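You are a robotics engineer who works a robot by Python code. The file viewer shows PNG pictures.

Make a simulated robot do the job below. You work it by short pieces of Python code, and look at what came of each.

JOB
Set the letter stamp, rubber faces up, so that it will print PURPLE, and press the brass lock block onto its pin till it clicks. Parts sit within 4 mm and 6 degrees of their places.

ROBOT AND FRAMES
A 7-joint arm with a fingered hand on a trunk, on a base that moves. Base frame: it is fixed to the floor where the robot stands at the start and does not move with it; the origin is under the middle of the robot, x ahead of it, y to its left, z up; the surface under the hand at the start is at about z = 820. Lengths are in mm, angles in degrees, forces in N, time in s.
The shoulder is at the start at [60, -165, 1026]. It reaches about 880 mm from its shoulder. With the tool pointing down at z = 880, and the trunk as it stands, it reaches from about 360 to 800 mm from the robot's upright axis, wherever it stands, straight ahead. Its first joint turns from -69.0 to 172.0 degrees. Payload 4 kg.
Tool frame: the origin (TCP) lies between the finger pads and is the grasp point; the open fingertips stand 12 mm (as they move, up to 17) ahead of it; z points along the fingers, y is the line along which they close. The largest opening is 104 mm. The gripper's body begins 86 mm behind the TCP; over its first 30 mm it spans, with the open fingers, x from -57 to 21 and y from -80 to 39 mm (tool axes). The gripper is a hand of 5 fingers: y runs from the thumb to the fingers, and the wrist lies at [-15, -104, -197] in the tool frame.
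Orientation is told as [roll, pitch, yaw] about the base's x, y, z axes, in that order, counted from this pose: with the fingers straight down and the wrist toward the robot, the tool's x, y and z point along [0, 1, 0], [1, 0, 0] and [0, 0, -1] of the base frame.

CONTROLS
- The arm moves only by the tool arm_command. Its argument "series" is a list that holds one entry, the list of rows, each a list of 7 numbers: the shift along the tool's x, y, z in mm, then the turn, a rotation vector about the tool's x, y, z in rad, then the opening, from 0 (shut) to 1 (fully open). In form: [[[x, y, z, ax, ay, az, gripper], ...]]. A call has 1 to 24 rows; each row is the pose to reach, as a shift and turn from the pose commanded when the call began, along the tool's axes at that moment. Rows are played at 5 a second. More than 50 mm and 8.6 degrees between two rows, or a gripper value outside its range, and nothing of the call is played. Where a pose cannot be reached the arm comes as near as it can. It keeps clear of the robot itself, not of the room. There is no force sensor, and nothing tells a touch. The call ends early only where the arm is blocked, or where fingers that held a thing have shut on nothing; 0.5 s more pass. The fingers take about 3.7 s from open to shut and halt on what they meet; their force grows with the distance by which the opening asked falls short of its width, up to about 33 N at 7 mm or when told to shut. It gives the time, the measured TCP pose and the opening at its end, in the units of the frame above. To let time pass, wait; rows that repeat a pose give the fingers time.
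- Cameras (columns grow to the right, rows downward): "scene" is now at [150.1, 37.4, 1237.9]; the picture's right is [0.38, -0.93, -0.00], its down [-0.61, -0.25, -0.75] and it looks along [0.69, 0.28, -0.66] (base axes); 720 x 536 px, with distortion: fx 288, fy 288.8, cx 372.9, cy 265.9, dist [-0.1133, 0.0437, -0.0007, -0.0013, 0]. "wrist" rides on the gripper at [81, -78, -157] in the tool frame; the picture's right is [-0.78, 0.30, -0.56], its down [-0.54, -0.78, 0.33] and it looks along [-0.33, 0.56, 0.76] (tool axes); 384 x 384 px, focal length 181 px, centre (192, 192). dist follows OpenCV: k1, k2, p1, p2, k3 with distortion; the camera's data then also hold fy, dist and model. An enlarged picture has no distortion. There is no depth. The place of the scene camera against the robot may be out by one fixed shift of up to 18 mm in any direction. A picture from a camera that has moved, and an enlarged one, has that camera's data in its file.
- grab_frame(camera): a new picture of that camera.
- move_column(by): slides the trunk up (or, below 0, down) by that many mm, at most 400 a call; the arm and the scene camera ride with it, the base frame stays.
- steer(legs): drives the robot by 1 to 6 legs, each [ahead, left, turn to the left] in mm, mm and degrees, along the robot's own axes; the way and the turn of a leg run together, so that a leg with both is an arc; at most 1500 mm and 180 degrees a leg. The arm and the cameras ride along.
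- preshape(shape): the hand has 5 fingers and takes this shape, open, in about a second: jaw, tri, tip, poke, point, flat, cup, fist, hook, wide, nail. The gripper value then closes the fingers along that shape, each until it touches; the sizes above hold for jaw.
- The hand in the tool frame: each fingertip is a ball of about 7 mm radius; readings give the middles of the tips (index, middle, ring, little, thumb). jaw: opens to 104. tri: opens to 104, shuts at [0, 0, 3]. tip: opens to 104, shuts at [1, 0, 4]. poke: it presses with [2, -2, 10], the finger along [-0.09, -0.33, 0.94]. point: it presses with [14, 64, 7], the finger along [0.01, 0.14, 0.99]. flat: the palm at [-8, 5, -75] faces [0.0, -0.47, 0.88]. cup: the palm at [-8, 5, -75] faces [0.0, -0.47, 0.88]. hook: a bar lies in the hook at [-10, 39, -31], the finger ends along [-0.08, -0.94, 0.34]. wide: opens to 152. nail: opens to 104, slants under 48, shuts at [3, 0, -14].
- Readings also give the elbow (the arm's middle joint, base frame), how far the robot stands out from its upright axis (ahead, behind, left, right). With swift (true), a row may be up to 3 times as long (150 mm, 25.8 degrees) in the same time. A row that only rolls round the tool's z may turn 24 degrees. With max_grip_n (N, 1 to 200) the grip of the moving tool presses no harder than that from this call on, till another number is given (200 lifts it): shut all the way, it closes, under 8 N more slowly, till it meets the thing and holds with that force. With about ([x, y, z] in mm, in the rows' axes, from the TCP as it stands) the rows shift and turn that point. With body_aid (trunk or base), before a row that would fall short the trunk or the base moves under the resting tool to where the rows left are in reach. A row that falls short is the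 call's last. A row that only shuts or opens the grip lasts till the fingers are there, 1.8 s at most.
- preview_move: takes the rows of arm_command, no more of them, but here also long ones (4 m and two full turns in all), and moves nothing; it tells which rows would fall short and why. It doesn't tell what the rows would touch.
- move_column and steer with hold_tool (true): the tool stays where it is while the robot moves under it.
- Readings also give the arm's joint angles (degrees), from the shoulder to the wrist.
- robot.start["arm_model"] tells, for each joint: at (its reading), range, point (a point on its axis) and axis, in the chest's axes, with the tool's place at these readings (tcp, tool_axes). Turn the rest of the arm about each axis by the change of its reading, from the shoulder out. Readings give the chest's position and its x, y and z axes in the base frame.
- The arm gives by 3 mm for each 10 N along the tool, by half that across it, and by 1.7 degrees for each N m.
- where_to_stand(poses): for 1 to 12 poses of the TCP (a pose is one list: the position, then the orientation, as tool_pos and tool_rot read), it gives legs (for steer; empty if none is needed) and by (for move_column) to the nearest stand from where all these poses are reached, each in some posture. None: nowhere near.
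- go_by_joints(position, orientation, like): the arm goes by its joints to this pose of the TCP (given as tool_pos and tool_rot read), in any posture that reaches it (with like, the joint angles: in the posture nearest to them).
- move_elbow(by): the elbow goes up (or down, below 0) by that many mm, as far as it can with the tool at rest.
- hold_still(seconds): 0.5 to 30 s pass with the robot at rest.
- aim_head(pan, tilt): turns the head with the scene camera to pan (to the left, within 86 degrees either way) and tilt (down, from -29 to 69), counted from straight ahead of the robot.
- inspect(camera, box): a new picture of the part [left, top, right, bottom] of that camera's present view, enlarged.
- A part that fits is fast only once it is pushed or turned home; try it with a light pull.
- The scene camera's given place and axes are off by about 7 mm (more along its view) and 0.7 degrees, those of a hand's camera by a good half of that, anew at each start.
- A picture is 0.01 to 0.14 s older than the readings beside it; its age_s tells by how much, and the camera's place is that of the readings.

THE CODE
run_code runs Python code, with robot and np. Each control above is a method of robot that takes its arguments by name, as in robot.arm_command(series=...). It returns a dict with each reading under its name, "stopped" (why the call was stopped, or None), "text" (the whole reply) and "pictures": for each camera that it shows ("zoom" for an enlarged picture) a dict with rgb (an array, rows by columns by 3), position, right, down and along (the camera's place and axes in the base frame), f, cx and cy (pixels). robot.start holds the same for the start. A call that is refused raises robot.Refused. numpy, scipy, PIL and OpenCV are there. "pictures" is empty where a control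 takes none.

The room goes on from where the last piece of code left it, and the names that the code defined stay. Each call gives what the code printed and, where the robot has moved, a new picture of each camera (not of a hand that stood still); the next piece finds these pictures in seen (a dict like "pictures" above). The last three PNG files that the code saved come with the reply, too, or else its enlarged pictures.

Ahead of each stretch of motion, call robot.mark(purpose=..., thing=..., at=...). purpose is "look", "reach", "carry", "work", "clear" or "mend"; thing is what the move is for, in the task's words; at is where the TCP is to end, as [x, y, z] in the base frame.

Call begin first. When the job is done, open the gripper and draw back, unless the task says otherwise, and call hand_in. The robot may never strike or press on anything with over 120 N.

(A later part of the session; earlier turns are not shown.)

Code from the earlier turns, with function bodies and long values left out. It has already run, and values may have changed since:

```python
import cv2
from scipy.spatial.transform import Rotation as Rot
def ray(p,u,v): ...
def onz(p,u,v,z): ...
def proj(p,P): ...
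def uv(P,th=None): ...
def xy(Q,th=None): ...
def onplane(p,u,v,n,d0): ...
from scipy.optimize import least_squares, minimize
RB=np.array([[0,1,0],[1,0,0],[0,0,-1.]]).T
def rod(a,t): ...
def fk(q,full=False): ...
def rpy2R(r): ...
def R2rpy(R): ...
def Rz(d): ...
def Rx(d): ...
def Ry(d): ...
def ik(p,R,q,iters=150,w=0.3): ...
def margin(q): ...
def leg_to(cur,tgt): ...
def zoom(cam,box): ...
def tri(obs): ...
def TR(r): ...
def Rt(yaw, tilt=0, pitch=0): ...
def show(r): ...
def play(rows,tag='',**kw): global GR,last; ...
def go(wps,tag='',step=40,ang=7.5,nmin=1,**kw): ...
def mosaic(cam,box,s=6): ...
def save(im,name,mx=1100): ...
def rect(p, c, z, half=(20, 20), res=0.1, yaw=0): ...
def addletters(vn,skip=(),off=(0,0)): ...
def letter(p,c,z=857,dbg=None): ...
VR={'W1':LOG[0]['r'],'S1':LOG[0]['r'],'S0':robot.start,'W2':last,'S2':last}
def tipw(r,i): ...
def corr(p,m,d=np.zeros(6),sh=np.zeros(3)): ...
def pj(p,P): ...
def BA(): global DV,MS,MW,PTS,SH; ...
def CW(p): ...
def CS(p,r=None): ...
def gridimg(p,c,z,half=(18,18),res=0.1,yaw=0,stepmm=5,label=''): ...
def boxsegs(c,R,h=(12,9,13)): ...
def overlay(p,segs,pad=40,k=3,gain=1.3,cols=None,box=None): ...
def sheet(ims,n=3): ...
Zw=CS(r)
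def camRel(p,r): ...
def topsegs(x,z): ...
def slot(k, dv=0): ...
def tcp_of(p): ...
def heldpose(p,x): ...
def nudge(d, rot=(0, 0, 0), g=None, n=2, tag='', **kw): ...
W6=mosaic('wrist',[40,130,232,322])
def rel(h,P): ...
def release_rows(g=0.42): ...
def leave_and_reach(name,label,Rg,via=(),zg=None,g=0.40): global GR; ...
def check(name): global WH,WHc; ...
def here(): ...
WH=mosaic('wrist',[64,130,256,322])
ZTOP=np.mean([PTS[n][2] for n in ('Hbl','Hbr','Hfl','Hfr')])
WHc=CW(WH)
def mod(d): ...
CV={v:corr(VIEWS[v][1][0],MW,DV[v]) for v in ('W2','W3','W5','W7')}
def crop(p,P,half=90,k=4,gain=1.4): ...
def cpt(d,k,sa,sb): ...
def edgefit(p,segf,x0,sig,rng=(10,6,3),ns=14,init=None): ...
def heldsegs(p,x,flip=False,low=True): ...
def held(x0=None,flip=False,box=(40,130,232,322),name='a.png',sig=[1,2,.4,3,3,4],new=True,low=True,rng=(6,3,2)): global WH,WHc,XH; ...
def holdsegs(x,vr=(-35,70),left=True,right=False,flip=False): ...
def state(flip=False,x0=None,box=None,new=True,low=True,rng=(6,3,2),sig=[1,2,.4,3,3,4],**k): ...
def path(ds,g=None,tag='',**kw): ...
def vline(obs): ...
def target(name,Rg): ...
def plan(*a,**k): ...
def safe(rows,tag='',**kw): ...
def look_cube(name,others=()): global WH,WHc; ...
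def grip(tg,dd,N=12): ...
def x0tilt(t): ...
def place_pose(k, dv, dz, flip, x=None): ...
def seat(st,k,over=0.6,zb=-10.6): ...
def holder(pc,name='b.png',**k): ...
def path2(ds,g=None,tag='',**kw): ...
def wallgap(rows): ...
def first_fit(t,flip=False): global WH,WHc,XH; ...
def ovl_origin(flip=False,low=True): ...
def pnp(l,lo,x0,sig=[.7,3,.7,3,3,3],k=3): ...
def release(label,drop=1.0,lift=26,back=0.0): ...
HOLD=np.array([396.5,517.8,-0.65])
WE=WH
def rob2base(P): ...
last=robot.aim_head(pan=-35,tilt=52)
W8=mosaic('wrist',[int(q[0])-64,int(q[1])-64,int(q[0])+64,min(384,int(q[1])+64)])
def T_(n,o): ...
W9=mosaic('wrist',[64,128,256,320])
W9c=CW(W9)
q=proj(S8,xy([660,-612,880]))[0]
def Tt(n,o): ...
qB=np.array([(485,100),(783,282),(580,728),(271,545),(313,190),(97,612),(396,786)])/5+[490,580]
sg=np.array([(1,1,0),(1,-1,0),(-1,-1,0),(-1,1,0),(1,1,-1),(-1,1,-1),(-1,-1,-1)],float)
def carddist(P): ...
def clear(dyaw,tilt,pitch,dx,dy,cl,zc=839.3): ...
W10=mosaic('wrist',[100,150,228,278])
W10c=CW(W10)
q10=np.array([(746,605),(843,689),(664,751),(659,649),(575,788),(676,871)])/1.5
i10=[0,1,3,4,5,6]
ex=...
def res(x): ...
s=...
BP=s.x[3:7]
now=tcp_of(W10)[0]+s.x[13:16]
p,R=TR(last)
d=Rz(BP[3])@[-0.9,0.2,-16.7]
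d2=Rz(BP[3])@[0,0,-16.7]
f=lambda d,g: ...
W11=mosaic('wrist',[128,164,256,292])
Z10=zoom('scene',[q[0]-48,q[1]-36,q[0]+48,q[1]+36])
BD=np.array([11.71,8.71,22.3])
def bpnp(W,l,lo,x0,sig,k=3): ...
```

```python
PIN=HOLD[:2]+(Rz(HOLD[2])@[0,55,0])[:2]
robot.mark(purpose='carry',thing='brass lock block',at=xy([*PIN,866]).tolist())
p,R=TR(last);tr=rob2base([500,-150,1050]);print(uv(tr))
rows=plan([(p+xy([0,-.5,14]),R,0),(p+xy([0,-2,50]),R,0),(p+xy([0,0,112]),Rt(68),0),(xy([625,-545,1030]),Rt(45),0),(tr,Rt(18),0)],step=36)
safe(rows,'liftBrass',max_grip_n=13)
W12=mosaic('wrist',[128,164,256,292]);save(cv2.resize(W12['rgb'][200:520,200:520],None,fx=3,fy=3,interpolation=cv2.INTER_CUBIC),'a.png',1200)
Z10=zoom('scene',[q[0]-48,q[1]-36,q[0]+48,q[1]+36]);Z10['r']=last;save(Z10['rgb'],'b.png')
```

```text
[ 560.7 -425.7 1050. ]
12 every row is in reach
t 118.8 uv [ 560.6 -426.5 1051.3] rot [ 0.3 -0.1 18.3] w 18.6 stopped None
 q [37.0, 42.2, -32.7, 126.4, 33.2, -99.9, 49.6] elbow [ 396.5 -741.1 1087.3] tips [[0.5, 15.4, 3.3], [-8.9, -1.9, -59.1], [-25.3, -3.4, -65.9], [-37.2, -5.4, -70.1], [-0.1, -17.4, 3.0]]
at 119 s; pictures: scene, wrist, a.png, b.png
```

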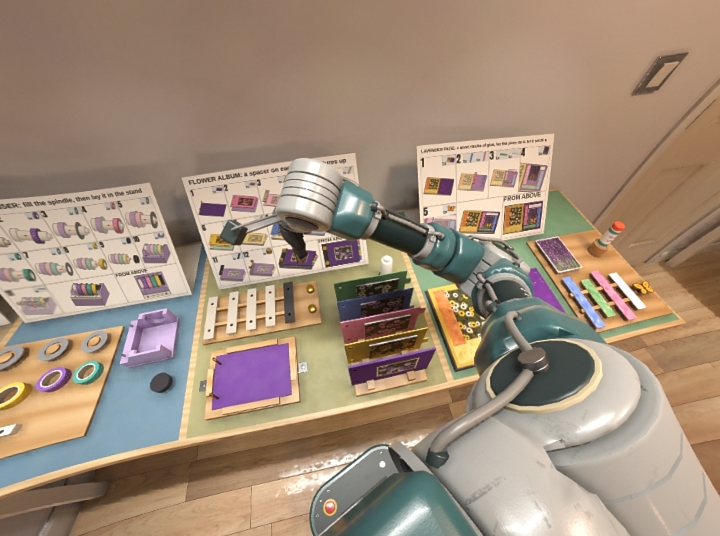

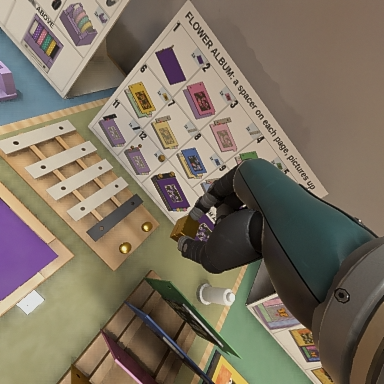

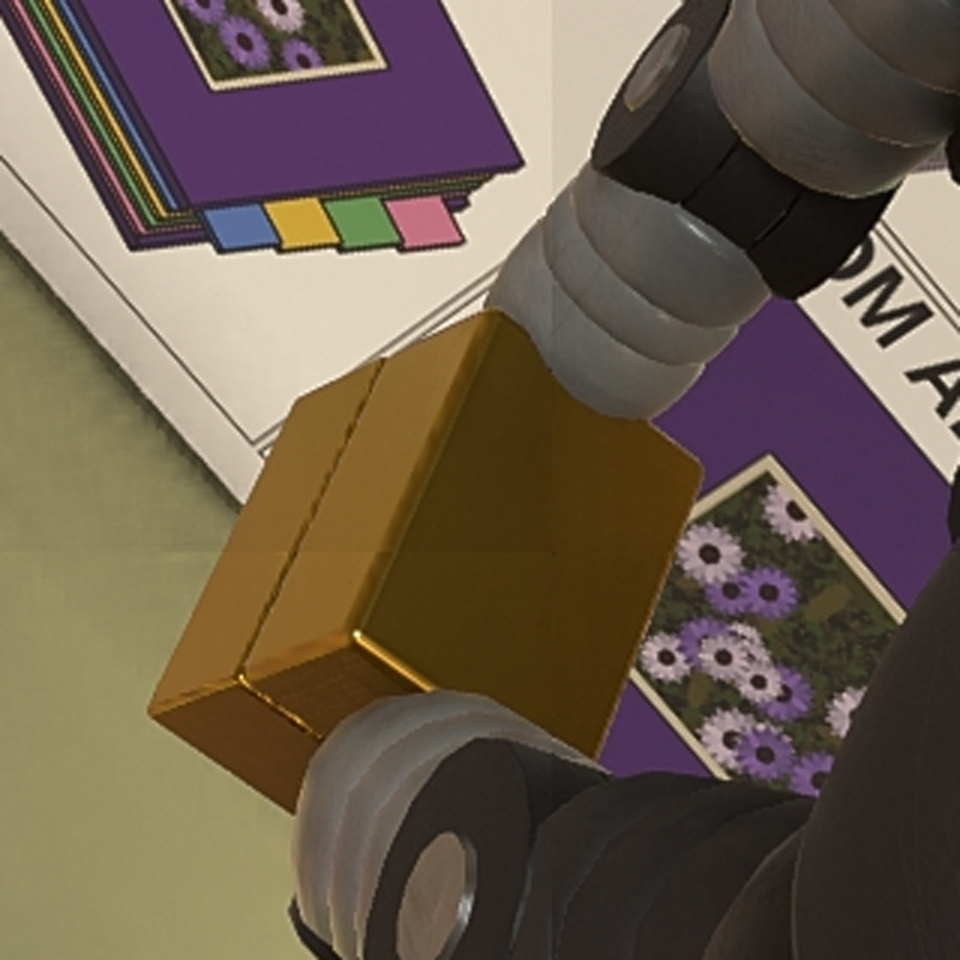

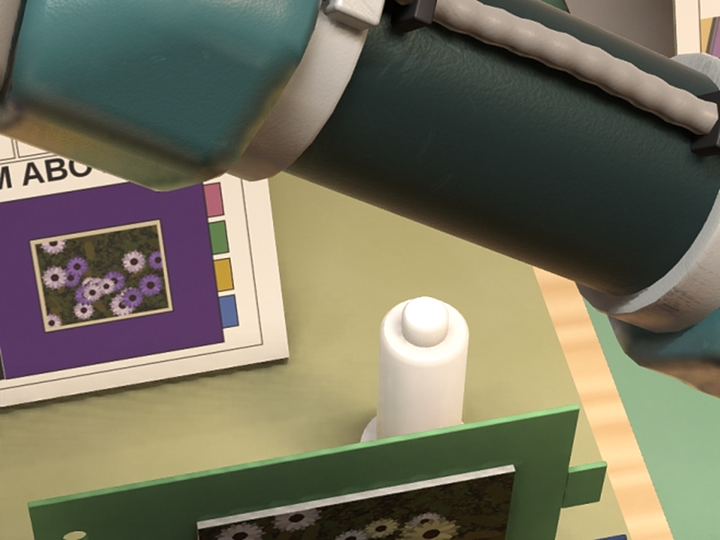

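```python
XBr=bpnp(W12,[(1,1,0,493,307),(1,-1,0,707,464),(-1,1,0,355,635),(1,1,-1,298,398),(-1,1,-1,148,712)],[200,200],np.array([-.6,.5,.4,1,4,0.]),[1,3,1.5,5,5,10])
# the wall: top line of the skirting from two views
def plane_of(p,a,b):
    o,d1=ray(p,*a);_,d2=ray(p,*b);n=uv(np.cross(d1,d2));n/=np.linalg.norm(n);return n,n@uv(o)
Zw2=CS(r_zw,VR['S1']) if 'r_zw' in globals() else Zw
for nm,pl in [('scene',plane_of(Zw2,(358,220),(222,517))),('W7',plane_of(CV['W7'],(384+676,12+328),(384+822,12+8)))]:
    n,d=pl;print(nm,[(z,round((d-n[0]*200-n[2]*z)/n[1],1)) for z in (60,80,100,120)])
```

```text
pnp [-0.7  0.1 -0.8  1.5  3.3 -4.5] 1.3418061795037062
top [ 559.  -426.3 1049.6] ang [ 1.6  3.4 13.9]
 tip in block [16.2  1.6 -1.6]
 tip in block [-16.4  -1.5  -3.1]
scene [(60, np.float64(719.9)), (80, np.float64(715.3)), (100, np.float64(710.6)), (120, np.float64(706.0))]
W7 [(60, np.float64(715.2)), (80, np.float64(709.0)), (100, np.float64(702.8)), (120, np.float64(696.6))]
at 119 s; pictures: none, as the robot has not moved
```

```python
last=robot.aim_head(pan=5,tilt=62);show(last)
W13=mosaic('wrist',[128,164,256,292])
a=cv2.cvtColor(W12['rgb'],cv2.COLOR_RGB2GRAY).astype(np.float32);b=cv2.cvtColor(W13['rgb'],cv2.COLOR_RGB2GRAY).astype(np.float32)
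pts=np.float32([[355,635],[242,678],[300,560],[420,480]])/3+200
def track(A_,B_):
    o=cv2.calcOpticalFlowPyrLK(A_['rgb'],B_['rgb'],pts.reshape(-1,1,2),None,winSize=(21,21),maxLevel=2)[0].reshape(-1,2)-pts;print(np.round(o.astype(float),2).tolist())
track(W12,W13)
save(cv2.resize(W13['rgb'][200:520,200:520],None,fx=3,fy=3,interpolation=cv2.INTER_CUBIC),'a.png',1200)
```

```text
t 120.3 uv [ 560.6 -426.5 1051.2] rot [ 0.3 -0.1 18.3] w 18.6 stopped None
 q [36.9, 42.2, -32.7, 126.3, 33.2, -99.8, 49.6] elbow [ 394.9 -744.2 1087.3] tips [[0.5, 15.4, 3.3], [-8.9, -1.9, -59.1], [-25.3, -3.4, -65.9], [-37.2, -5.4, -70.1], [-0.1, -17.4, 3.0]]
[[-0.1, -0.08], [-0.06, -0.14], [-0.13, 0.09], [-0.1, -0.12]]
at 120 s; pictures: scene, wrist, a.png
```

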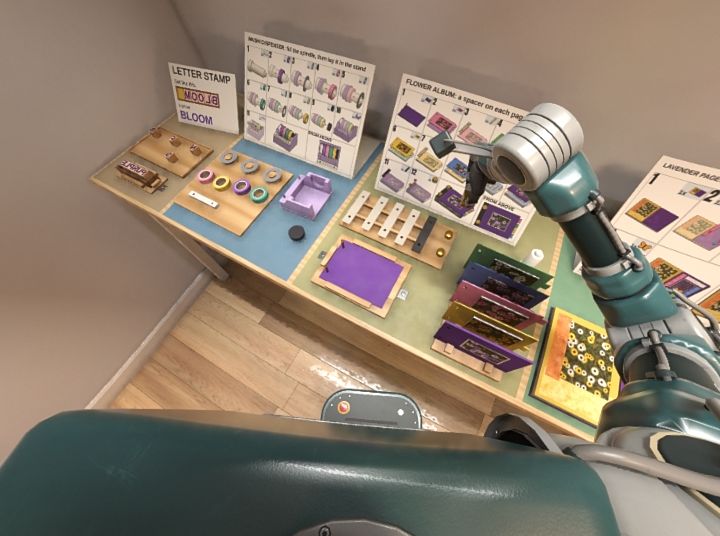

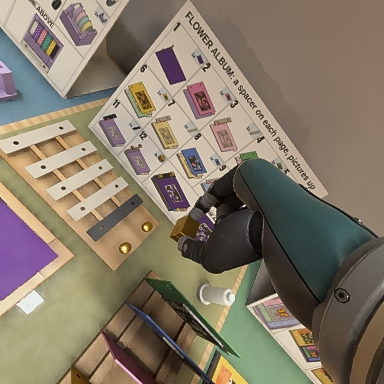

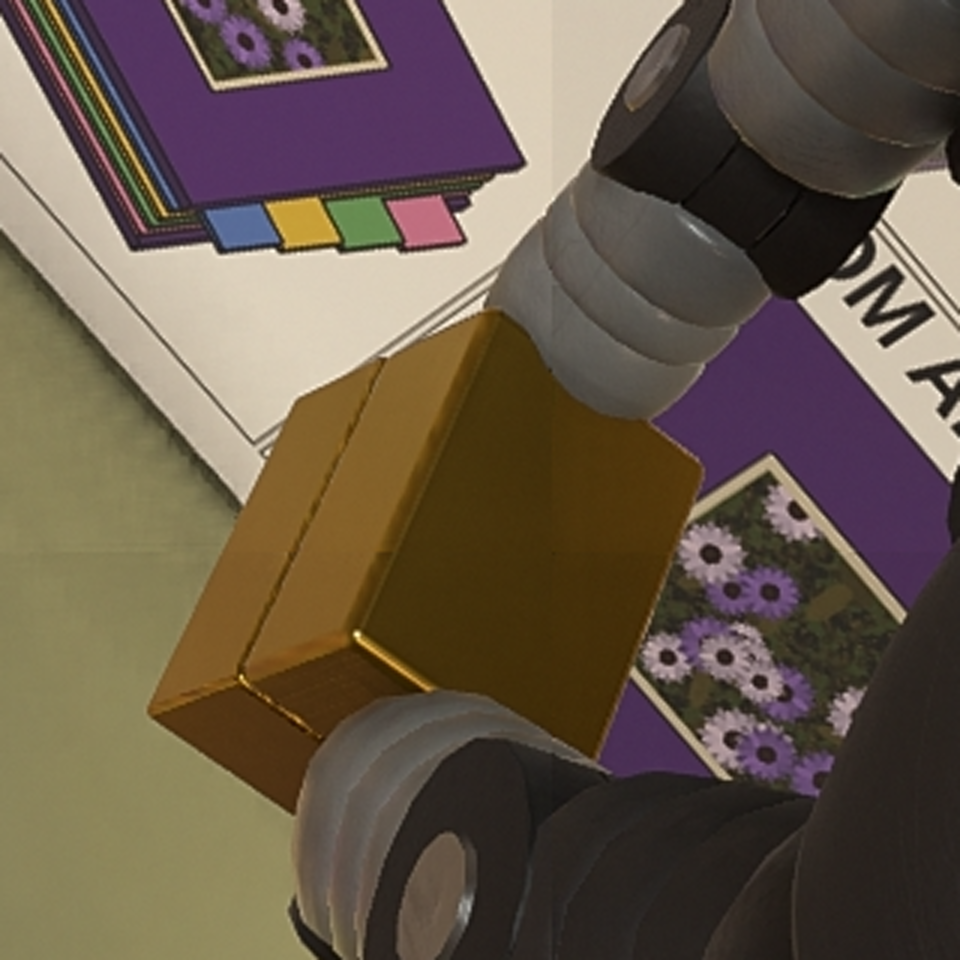

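```python
def bpose(dz,x=None,h=None):
    x=XBr if x is None else x
    H=Rz(15+HOLD[2])@Rot.from_rotvec(np.radians(x[3:])).as_matrix().T
    return xy([*PIN,ZTOP+dz+BD[2]])-H@x[:3],H@RB
P_,Rp=bpose(25);print(uv(P_),R2rpy(Rp))
for bu,bv in [(34,360),(0,340),(-20,330),(-20,300)]:
    Rc=Rz(15+21.5);qq,e=ik(Rc.T@(P_-xy([bu,bv,1285])),Rc.T@Rp,[22,15,-65,116,-11,-103,87],60,w=0);print(bu,bv,qq,round(e,1))
cur=last['robot x, y, heading'];tg=np.r_[xy([-10,335,0])[:2],cur[2]];leg=leg_to(cur,tg);print(leg)
last=robot.steer(legs=[leg]);show(last);print(uv([*last['robot x, y, heading'][:2],0]),last['robot x, y, heading'])
W14=mosaic('wrist',[128,164,256,292]);track(W13,W14)
S9=CS(robot.grab_frame(camera='scene')['pictures']['scene'],last);q=proj(S9,xy([*HOLD[:2],855]))[0]
SZ=zoom('scene',[q[0]-44,q[1]-33,q[0]+44,q[1]+33]);SZ['r']=last;save(SZ['rgb'],'a.png')
h=holder(CS(SZ),'b.png',vr=(45,70),right=True)
```

```text
[397.8 572.8 903.3] [-1.6 -3.3 18.9]
34 360 [  28.9    9.9  -67.7  112.   -10.3 -110.7   78.6] 0.0
0 340 [  32.2    8.3  -65.3  105.6   -7.6 -106.8   77.1] 0.0
-20 330 [  34.     7.5  -64.   101.9   -6.2 -104.4   76.2] 0.0
-20 300 [  35.8    2.9  -64.5   96.    -6.6 -103.5   76.5] 0.0
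[252.59019023389774, 768.2844696383878, 0.0]
t 125.0 uv [ 502.7  376.6 1049.3] rot [ 0.4  0.  18. ] w 19.7 stopped None
 q [37.0, 42.2, -32.8, 126.3, 33.2, -99.9, 49.6] elbow [ 337.8   61.6 1089.5] tips [[0.5, 15.4, 3.3], [-8.9, -1.9, -59.1], [-25.3, -3.4, -65.9], [-37.2, -5.4, -70.1], [0.7, -17.5, 2.5]]
[-17.9 335.8   0. ] [-104.2, 319.7, 37.1]
[[4.9, 20.14], [12.09, 5.38], [13.44, -30.29], [10.18, -30.29]]
holder [397.34, 518.63, 855.4, -0.77] 0.51
at 125 s; pictures: scene, wrist, a.png, b.png
```

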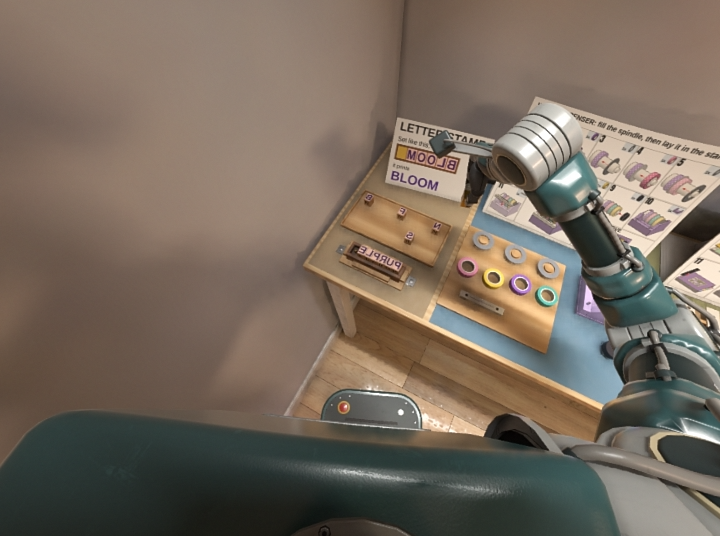

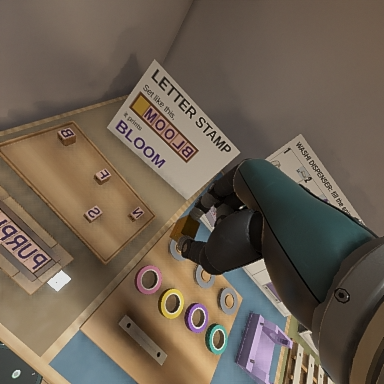

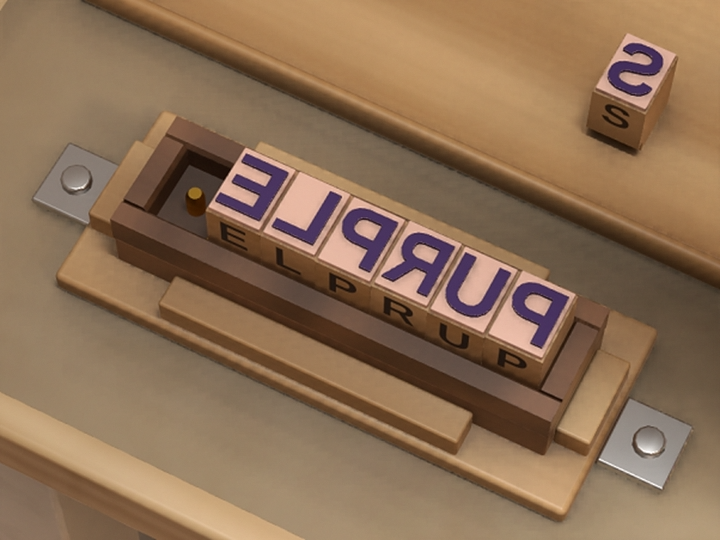

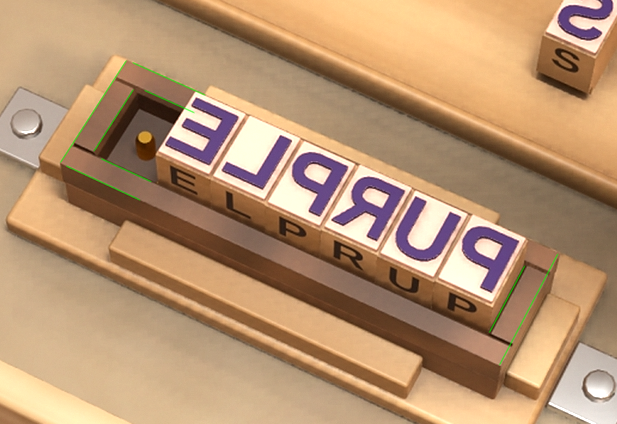

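```python
def bsegs(W,x,low=True):
    c,R=heldpose(W,x);a,b,h=BD;r_=.25
    S=[[(a,b,-1),(a,b,-h if low else -11)],[(a-1,-b+r_,-r_),(-a+3,-b+r_,-r_)],[(-a,b,-1),(-a,b,-h if low else -11)],[(a,b,-12.6),(-a,b,-12.6)]]
    if low: S+=[[(a,b,-h),(-a,b,-h)],[(-a,b,-h),(-a,-3,-h)]]
    return np.array(S,float)@R.T+c
save(sheet([overlay(CW(W),bsegs(W,XBr),k=3,gain=1.3,box=[220,260,480,500]) for W in (W13,W14)],2),'a.png',1600)
```

```text
at 125 s; pictures: a.png
```

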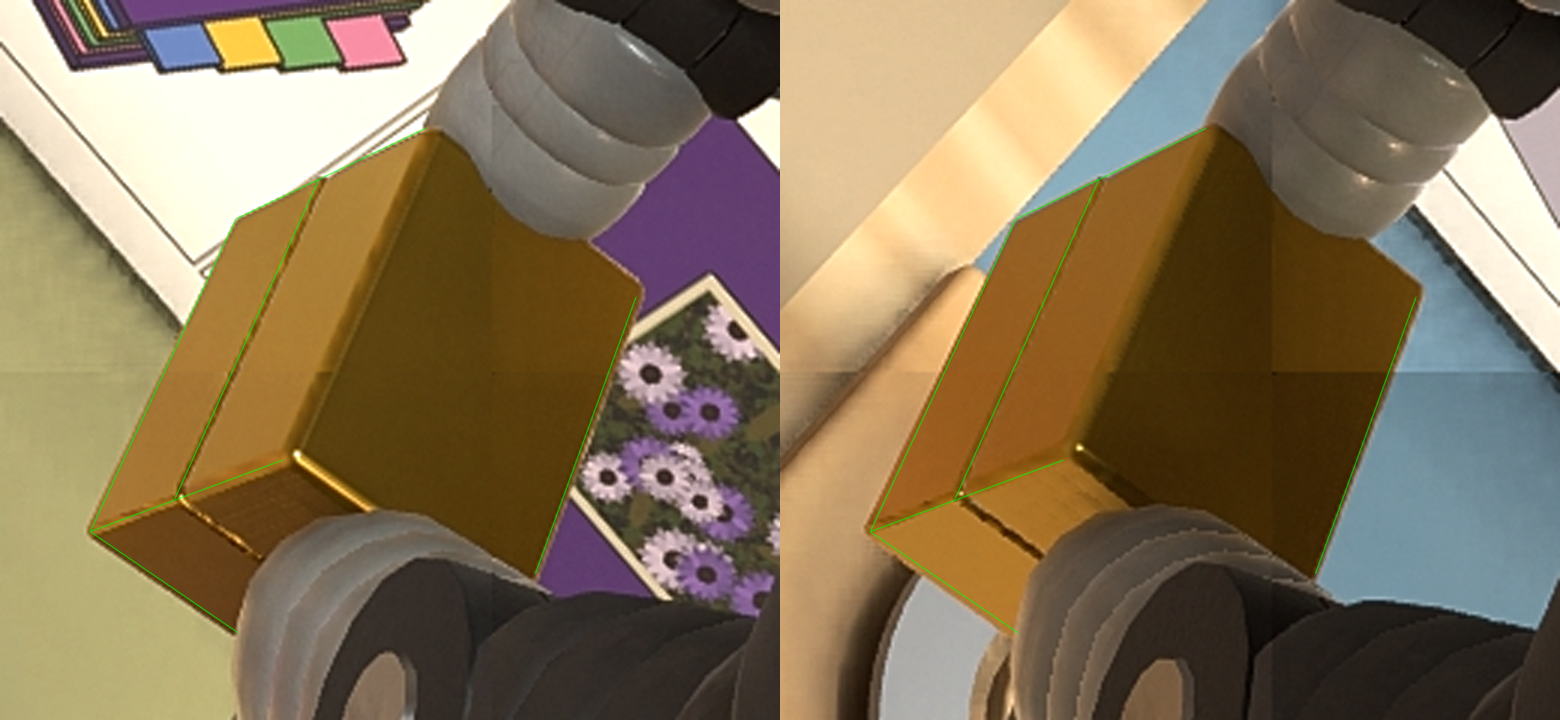

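```python
XBr,e=edgefit(CW(W14),lambda x:bsegs(W14,x),XBr,[.5,1,.5,2,2,2],(4,3,2));print(XBr,e)
HOLD=np.array([396.7,518.7,-0.7]);PIN=HOLD[:2]+(Rz(HOLD[2])@[0,55,0])[:2]
P_,Rp=bpose(22);P_=P_+xy([0,1,0])
rows=plan([(xy([420,540,950]),Rt(7,-1,-2.5),0),(P_,Rp,0)],step=36)
print('wall gap',wallgap(rows));assert wallgap(rows)>10
safe(rows,'overPin')
def bstate(low=True,sig=[.4,.5,.3,1,1,1],rng=(3,2),new=True,vr=(60,71)):
    global WH,WHc,XBr
    if new: WH=mosaic('wrist',[110,164,238,292]);WHc=CW(WH)
    XBr,e=edgefit(WHc,lambda x:bsegs(WH,x,low),XBr,sig,rng);c,R=heldpose(WH,XBr)
    h=holder(WHc,None,vr=vr);ang=Rot.from_matrix(Rz(-15-h[3])@R).as_euler('xyz',degrees=True)
    t,b=rel(h,uv(c)),rel(h,uv(c+R@[0,0,-BD[2]]));print('in hand',XBr,round(e,2),'REL top',t,'bottom',b,'ang',ang)
    pin=xy(Rz(h[3])@[0,55,-3.4]+h[:3]);S=np.concatenate([bsegs(WH,XBr,low),holdsegs(h,vr=vr),[[pin-xy([1,0,0]),pin+xy([1,0,0])],[pin-xy([0,1,0]),pin+xy([0,1,0])]]])
    save(overlay(WHc,S,60,3,1.5),'a.png',1400);return t,b,ang,h
st=bstate(vr=(56,71))
```

```text
[-0.9  0.1 -0.7  2.3  4.3 -4.9] 0.47353764906960205
wall gap 11.169403658714259
9 every row is in reach
t 127.8 uv [398.7 575.1 899.5] rot [-2.2 -4.1  4.4] w 19.7 stopped None
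 q [33.7, 8.0, -65.4, 102.7, -7.5, -105.1, 76.7] elbow [ 293.   249.5 1009.6] tips [[0.5, 15.4, 3.3], [-8.9, -1.9, -59.1], [-25.3, -3.4, -65.9], [-37.2, -5.4, -70.1], [0.7, -17.5, 2.5]]
holder [395.87, 518.7, 855.38, -0.57] 0.44
in hand [-0.9  0.1 -0.6  2.4  4.6 -5.1] 0.6 REL top [ 0.1 56.2 44.1] bottom [-0.1 56.3 21.8] ang [ 0.2  0.5 -0.4]
at 128 s; pictures: scene, wrist, a.png
```

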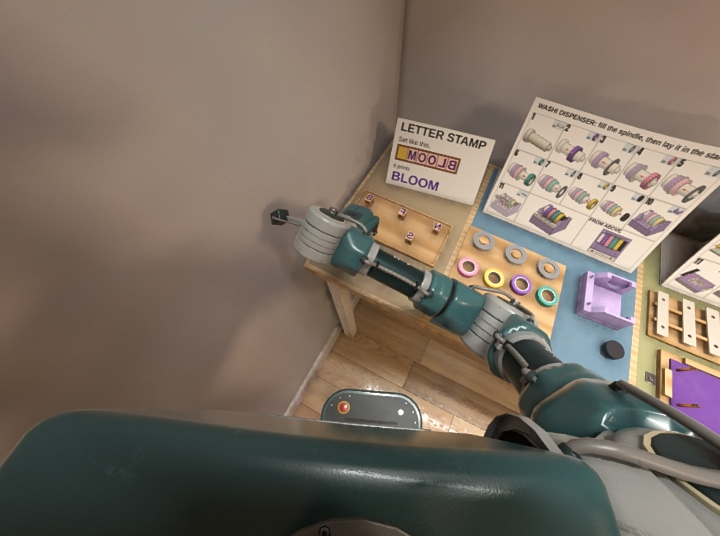

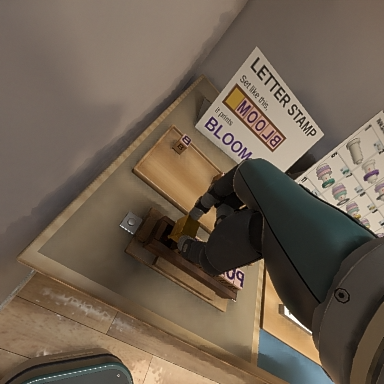

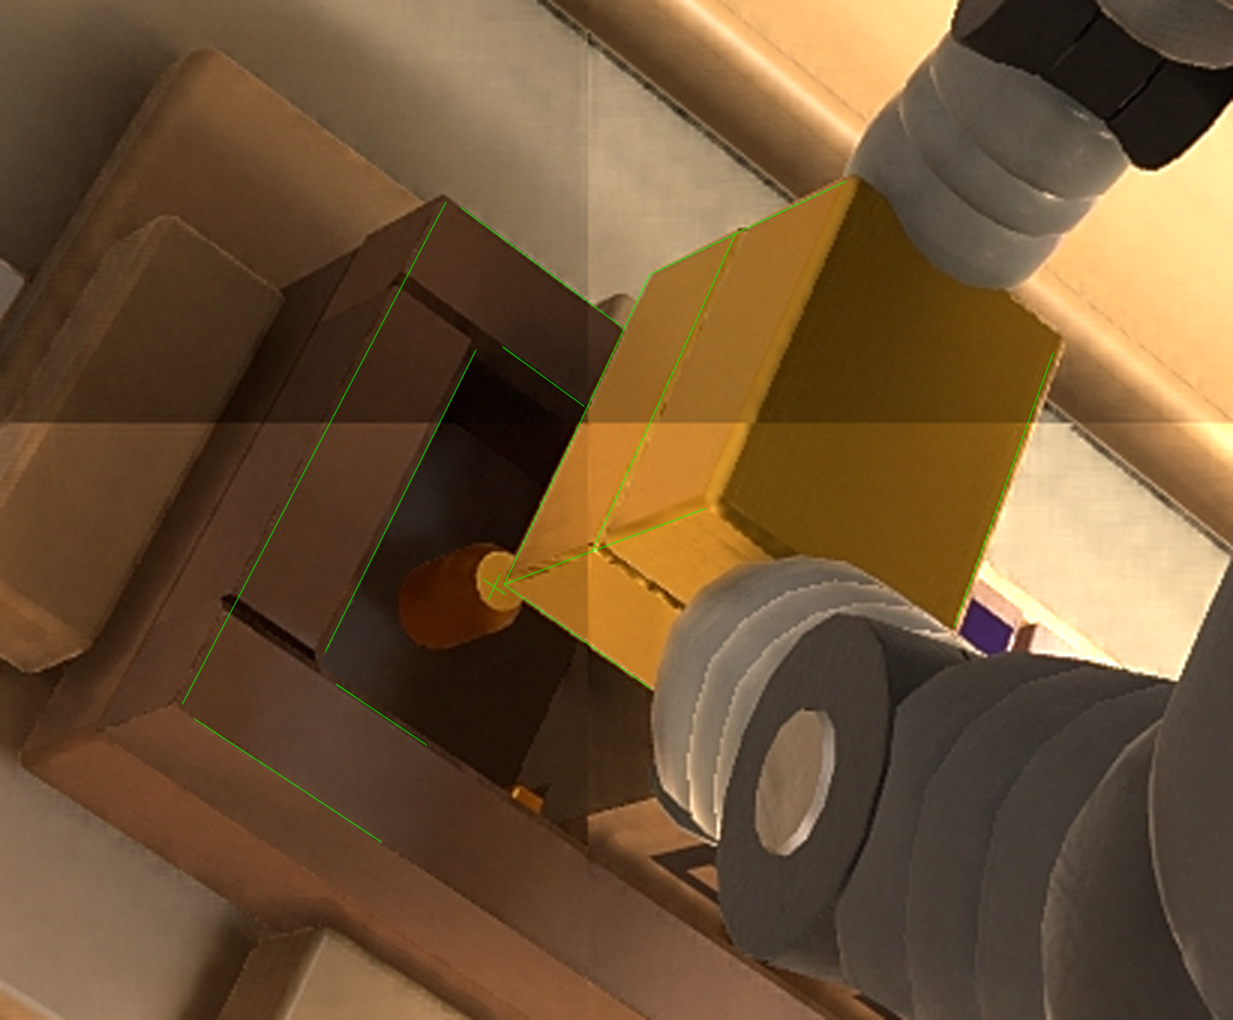

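```python
rays=[]
for W,vr,q0 in [(W6,(-35,70),(304,293)),(WE,(50,70),None),(WH,(56,71),'now')]:
    Wc=CW(W);h=holder(Wc,None,vr=vr);qp=pj(Wc,xy(Rz(h[3])@[0,55,-3.4]+h[:3]))
    if q0=='now': q0=qp+np.array([8,-5])/3
    else:
        x0,y0=(qp-25).astype(int);im=W['rgb'][y0:y0+50,x0:x0+50].astype(float);m=(im[...,1]>0.72*im[...,0])&(im[...,2]<0.55*im[...,1]);ys,xs=np.nonzero(m);q0=np.array([xs.mean()+x0+.5,ys.mean()+y0+.5]);print(q0,m.sum())
    o,d=ray(Wc,*q0);rays.append((rel(h,uv(o)),Rz(-h[3])@uv(d)))
M=sum(np.eye(3)-np.outer(d,d) for o,d in rays);PR=np.linalg.solve(M,sum((np.eye(3)-np.outer(d,d))@o for o,d in rays));print('pin rel',np.round(PR,2).tolist())
r=nudge([-0.3,-1.3,-18.5],rot=(-.2,-.4,.4),n=4)
st=bstate(vr=(60,71))
```

```text
holder [395.55, 517.4, 854.64, -0.76] 0.64
[304.4 292.2] 559
holder [396.86, 519.01, 855.35, -0.71] 0.34
[585.3 673.4] 351
holder [395.87, 518.7, 855.38, -0.57] 0.44
pin rel [-0.96, 55.68, 0.12]
t 129.0 uv [399.3 572.1 883.4] rot [-2.5 -4.7  4.6] w 19.7 stopped None
 q [33.3, 9.0, -67.0, 101.4, -8.0, -102.7, 78.1] elbow [ 289.6  244.  1004.4] tips [[0.5, 15.4, 3.3], [-8.9, -1.9, -59.1], [-25.3, -3.4, -65.9], [-37.2, -5.4, -70.1], [0.7, -17.5, 2.5]]
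holder [396.87, 520.18, 855.34, -0.6] 0.5
in hand [-0.8  0.2 -0.6  2.3  4.8 -5.6] 0.54 REL top [ 1.  51.7 28.1] bottom [ 0.9 51.7  5.8] ang [ 0.   0.1 -0.2]
at 129 s; pictures: scene, wrist, a.png
```

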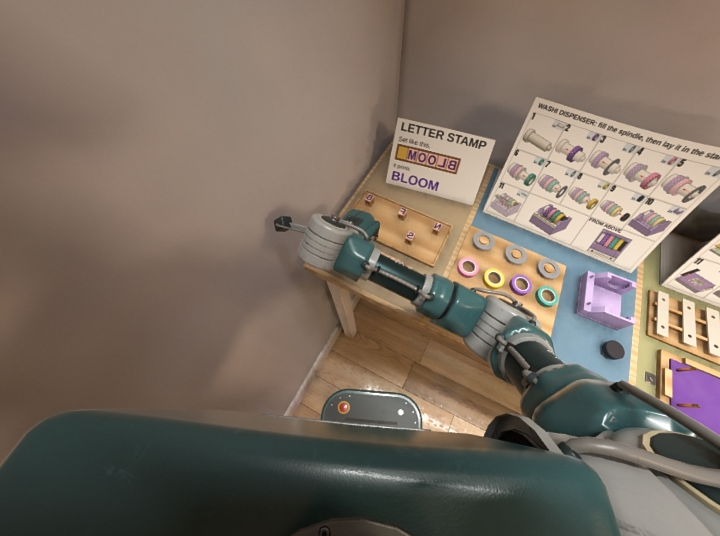

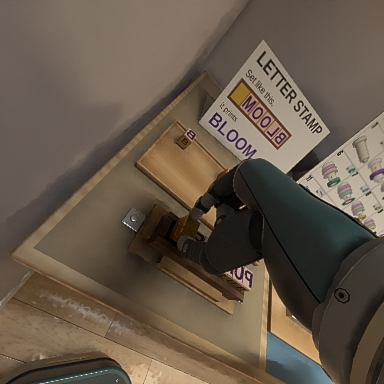

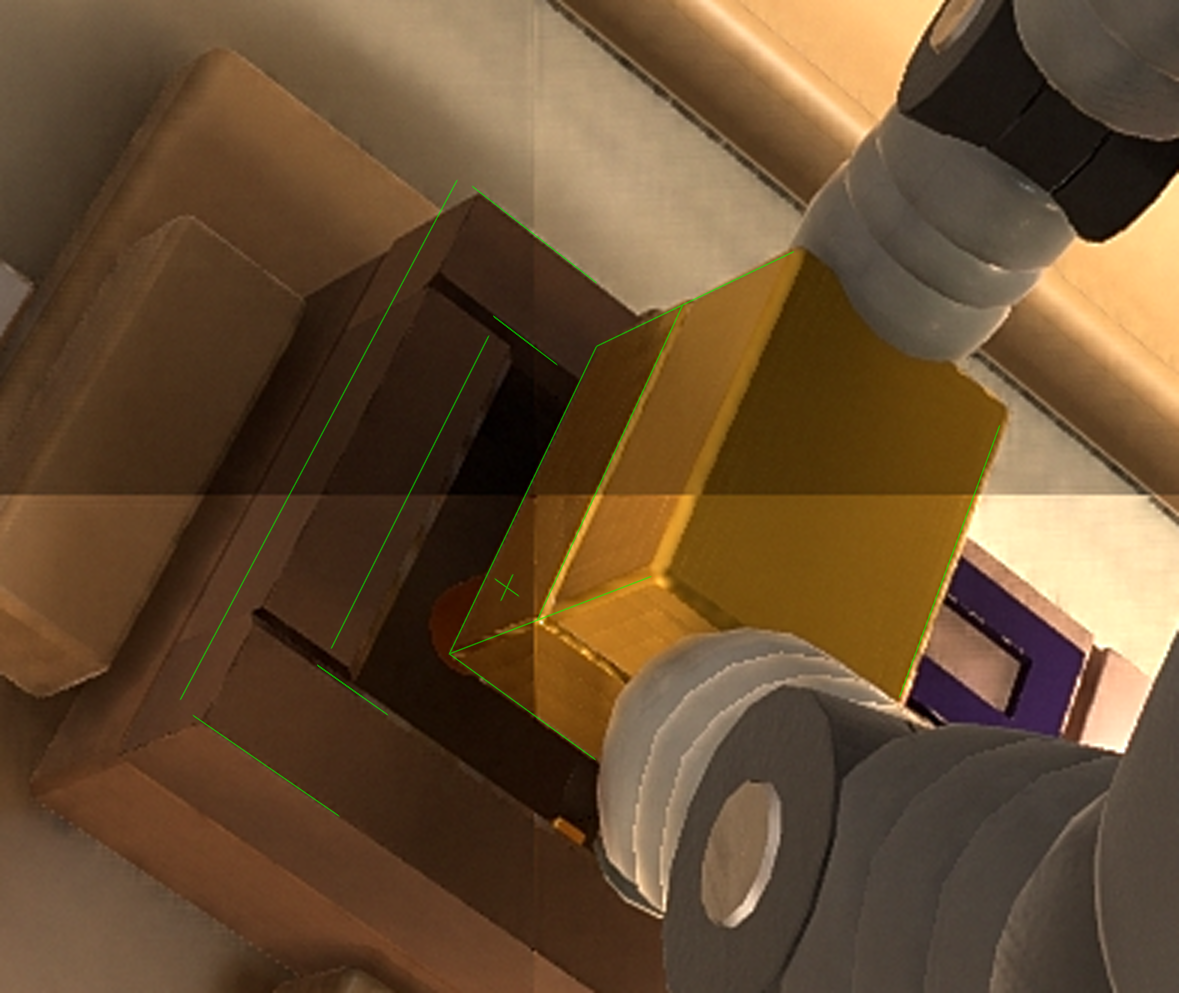

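```python
def b_origin(h,vr,low=True):
    pin=xy(Rz(h[3])@[0,55,-3.4]+h[:3]);S=np.concatenate([bsegs(WH,XBr,low),holdsegs(h,vr=vr)])
    return np.maximum(pj(WHc,S).reshape(-1,2).min(0)-60,0).astype(int)
def hpnp(qs,lo):
    M=np.array([(20.35,72.15,0),(-20.35,72.15,0),(12.3,65.2,0),(-12.3,65.2,0)]);q_=np.array(qs)/3+lo;x0=np.array([*HOLD[:2],ZTOP,HOLD[2]])
    s=least_squares(lambda h:np.r_[(pj(WHc,xy(M@Rz(h[3]).T+h[:3]))-q_).ravel(),(h-x0)/[3,3,.7,.2]],x0);h=s.x
    c,R=heldpose(WH,XBr);print('holder',h,np.abs(s.fun).max(),'REL top',rel(h,uv(c)),'bottom',rel(h,uv(c+R@[0,0,-BD[2]])));return h
h=hpnp([(479,193),(200,721),(511,351),(354,668)],b_origin(st[3],(60,71)))
g=np.clip(255*(WH['rgb']/255.)**.55,0,255).astype(np.uint8);Wg=dict(WHc,rgb=g)
Ec=xy(Rz(h[3])@[0,34.6,1.3]+h[:3])
save(overlay(Wg,np.concatenate([holdsegs(h,vr=(50,71)),boxsegs(Ec,Rz(15+h[3]),(12,9,12.6))]),60,3,1.0),'a.png',1400)
```

```text
holder [396.8 518.3 855.1  -0.7] 0.7977045352793652 REL top [ 0.9 53.6 28.4] bottom [ 0.9 53.6  6.1]
at 129 s; pictures: a.png
```

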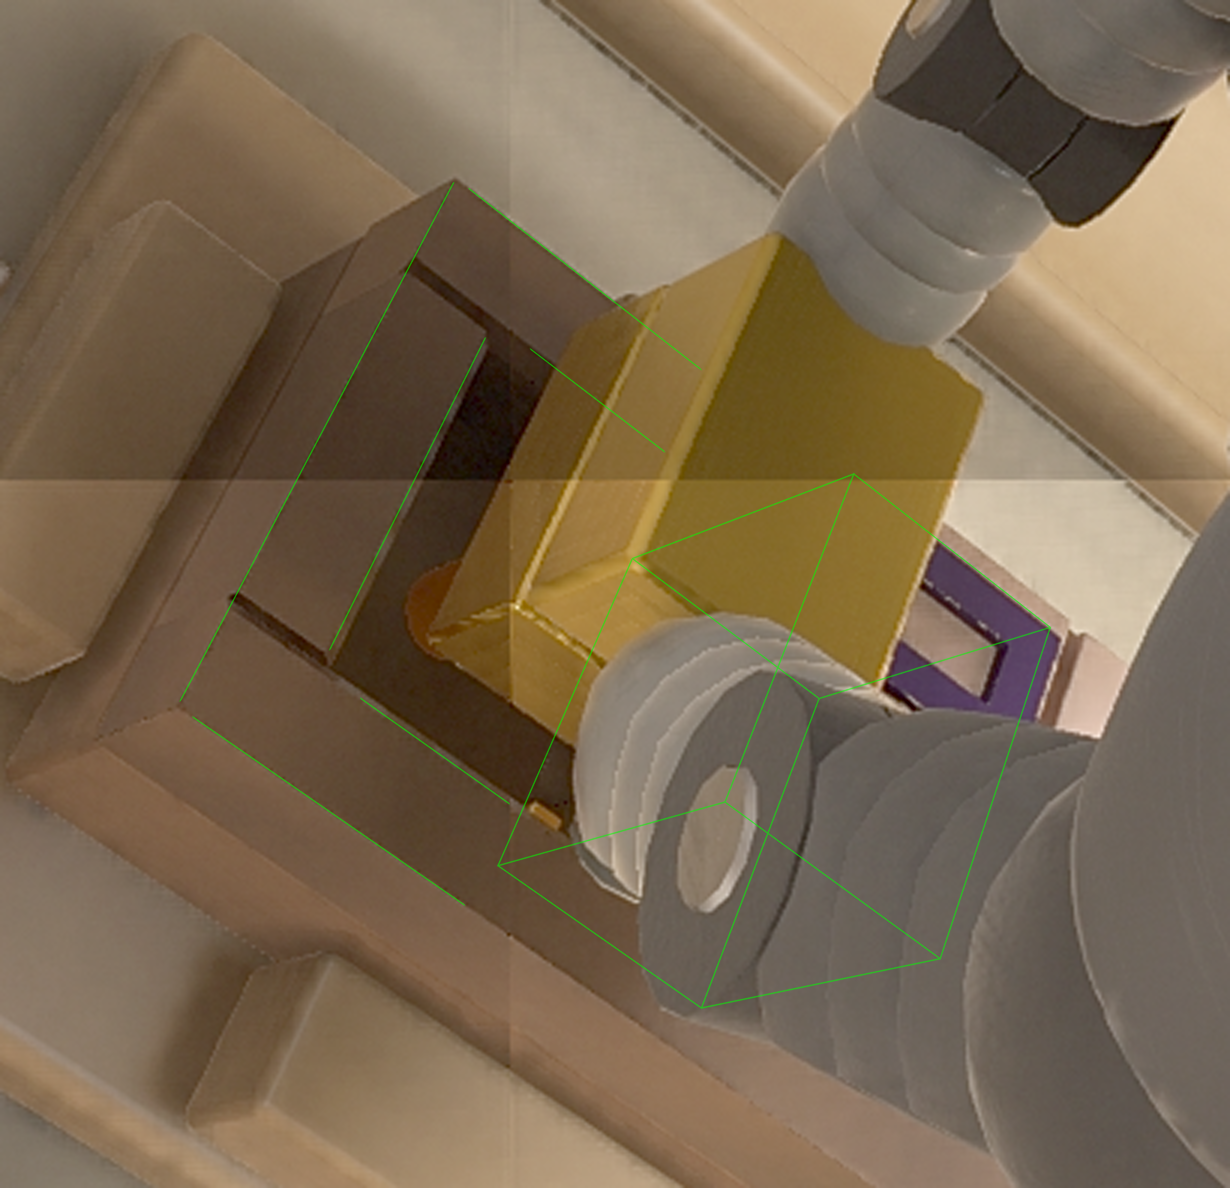

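```python
REF=(dict(WHc),h.copy())
def htrack():
    # match the holder's left end against the reference view, both drawn from above at rim height
    def ft(p,hh,half):
        im,_=rect(p,(Rz(hh[3])@[0,70.5,0])[:2]+hh[:2],hh[2],half,.1,hh[3]);g=cv2.GaussianBlur(np.log(im.astype(np.float32).sum(2)+15),(0,0),1.5)
        return np.minimum(np.hypot(cv2.Sobel(g,-1,1,0),cv2.Sobel(g,-1,0,1)),.25)
    h0=REF[1];m=cv2.matchTemplate(ft(WHc,h0,(26,10.5)),ft(REF[0],h0,(22,6.5)),cv2.TM_CCOEFF_NORMED);j=np.unravel_index(m.argmax(),m.shape)
    hh=h0.copy();hh[:3]+=Rz(h0[3])@[(40-j[0])*.1,(40-j[1])*.1,0];print('holder',hh,round(float(m.max()),2));return hh
def bstate(low=True,sig=[.4,.5,.3,1,1,1],rng=(3,2),new=True,x0=None):
    global WH,WHc,XBr
    if new: WH=mosaic('wrist',[110,164,238,292]);WHc=CW(WH)
    XBr,e=edgefit(WHc,lambda x:bsegs(WH,x,low),XBr if x0 is None else x0,sig,rng);c,R=heldpose(WH,XBr)
    h=htrack();ang=Rot.from_matrix(Rz(-15-h[3])@R).as_euler('xyz',degrees=True)
    t,b=rel(h,uv(c)),rel(h,uv(c+R@[0,0,-BD[2]]));print('in hand',XBr,round(e,2),'REL top',t,'bottom',b,'ang',ang)
    Wg=dict(WHc,rgb=np.clip(255*(WH['rgb']/255.)**.6,0,255).astype(np.uint8))
    save(overlay(Wg,np.concatenate([bsegs(WH,XBr,low),holdsegs(h,vr=(56,71))]),60,3,1.),'a.png',1400);return t,b,ang,h
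r=nudge([-1.0,1.4,-4.6],n=2)
st=bstate()
```

```text
t 129.7 uv [397.6 574.9 878.6] rot [-2.4 -4.7  4.8] w 19.7 stopped None
 q [32.9, 8.7, -67.3, 100.5, -8.4, -102.0, 78.5] elbow [ 287.7  244.1 1002.9] tips [[0.5, 15.4, 3.3], [-8.9, -1.9, -59.1], [-25.3, -3.4, -65.9], [-37.2, -5.4, -70.1], [0.7, -17.5, 2.5]]
holder [395.  519.9 855.1  -0.7] 0.66
in hand [-0.8  0.2 -0.5  2.2  5.  -5.9] 0.63 REL top [ 0.5 55.5 22.4] bottom [ 0.3 55.4  0.1] ang [-0.1  0.4 -0.4]
at 130 s; pictures: scene, wrist, a.png
```

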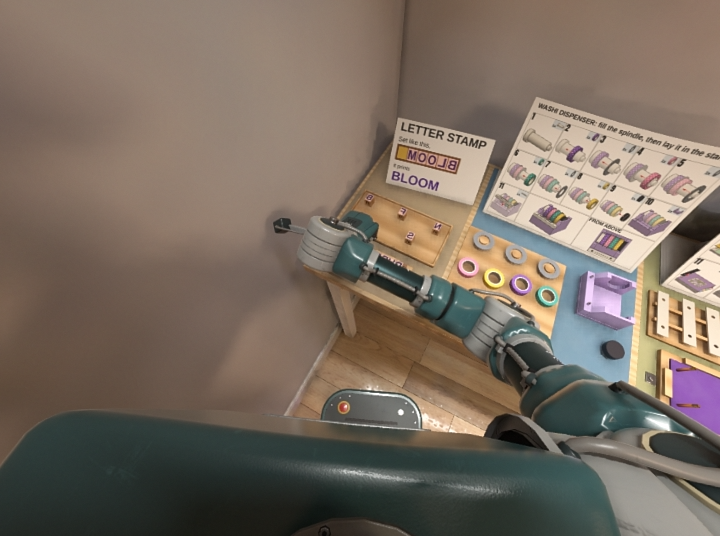

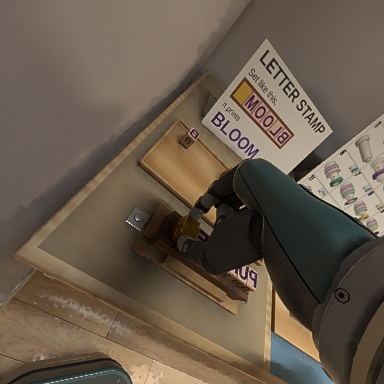

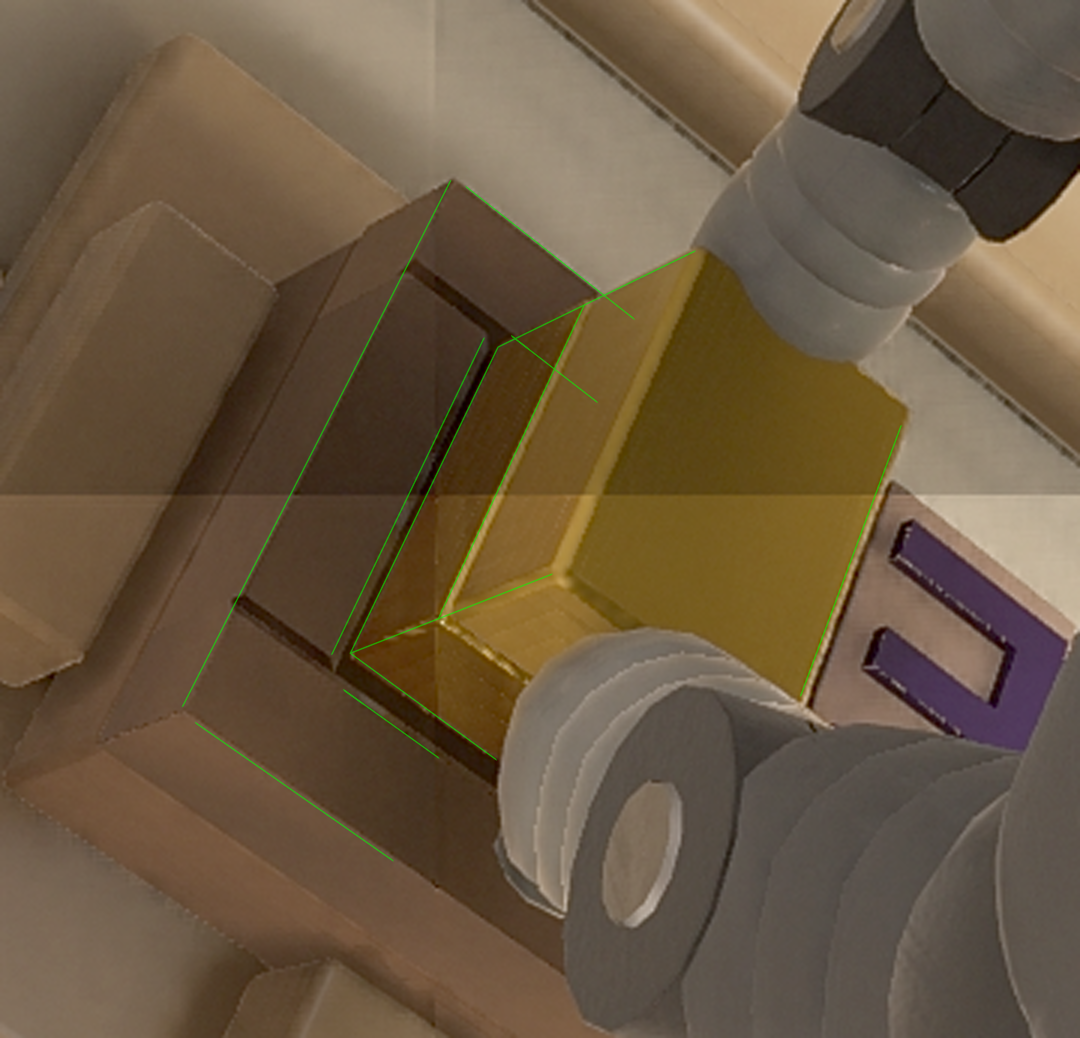

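```python
path([(-.3,-.6,-2),(-.3,-.6,-4.2),(-.3,-.6,-6.5)],tag='onPin')
st=bstate(low=False,sig=[.6,.6,.6,1,1,1],rng=(4,3,2))
```

```text
t 130.6 uv [398.2 573.5 871.2] rot [-2.5 -4.7  4.7] w 19.8 stopped None
 q [32.4, 8.8, -67.5, 99.8, -8.7, -101.0, 78.9] elbow [ 283.7  241.  1003.5] tips [[0.5, 15.4, 3.3], [-8.9, -1.9, -59.1], [-25.3, -3.4, -65.9], [-37.2, -5.4, -70.1], [0.7, -17.5, 2.5]]
holder [395.7 520.  855.1  -0.7] 0.61
in hand [-0.5  0.  -0.   2.2  5.1 -5.9] 0.67 REL top [ 1.2 54.  14.9] bottom [ 1.  54.  -7.4] ang [-0.1  0.4 -0.6]
at 131 s; pictures: scene, wrist, a.png
```

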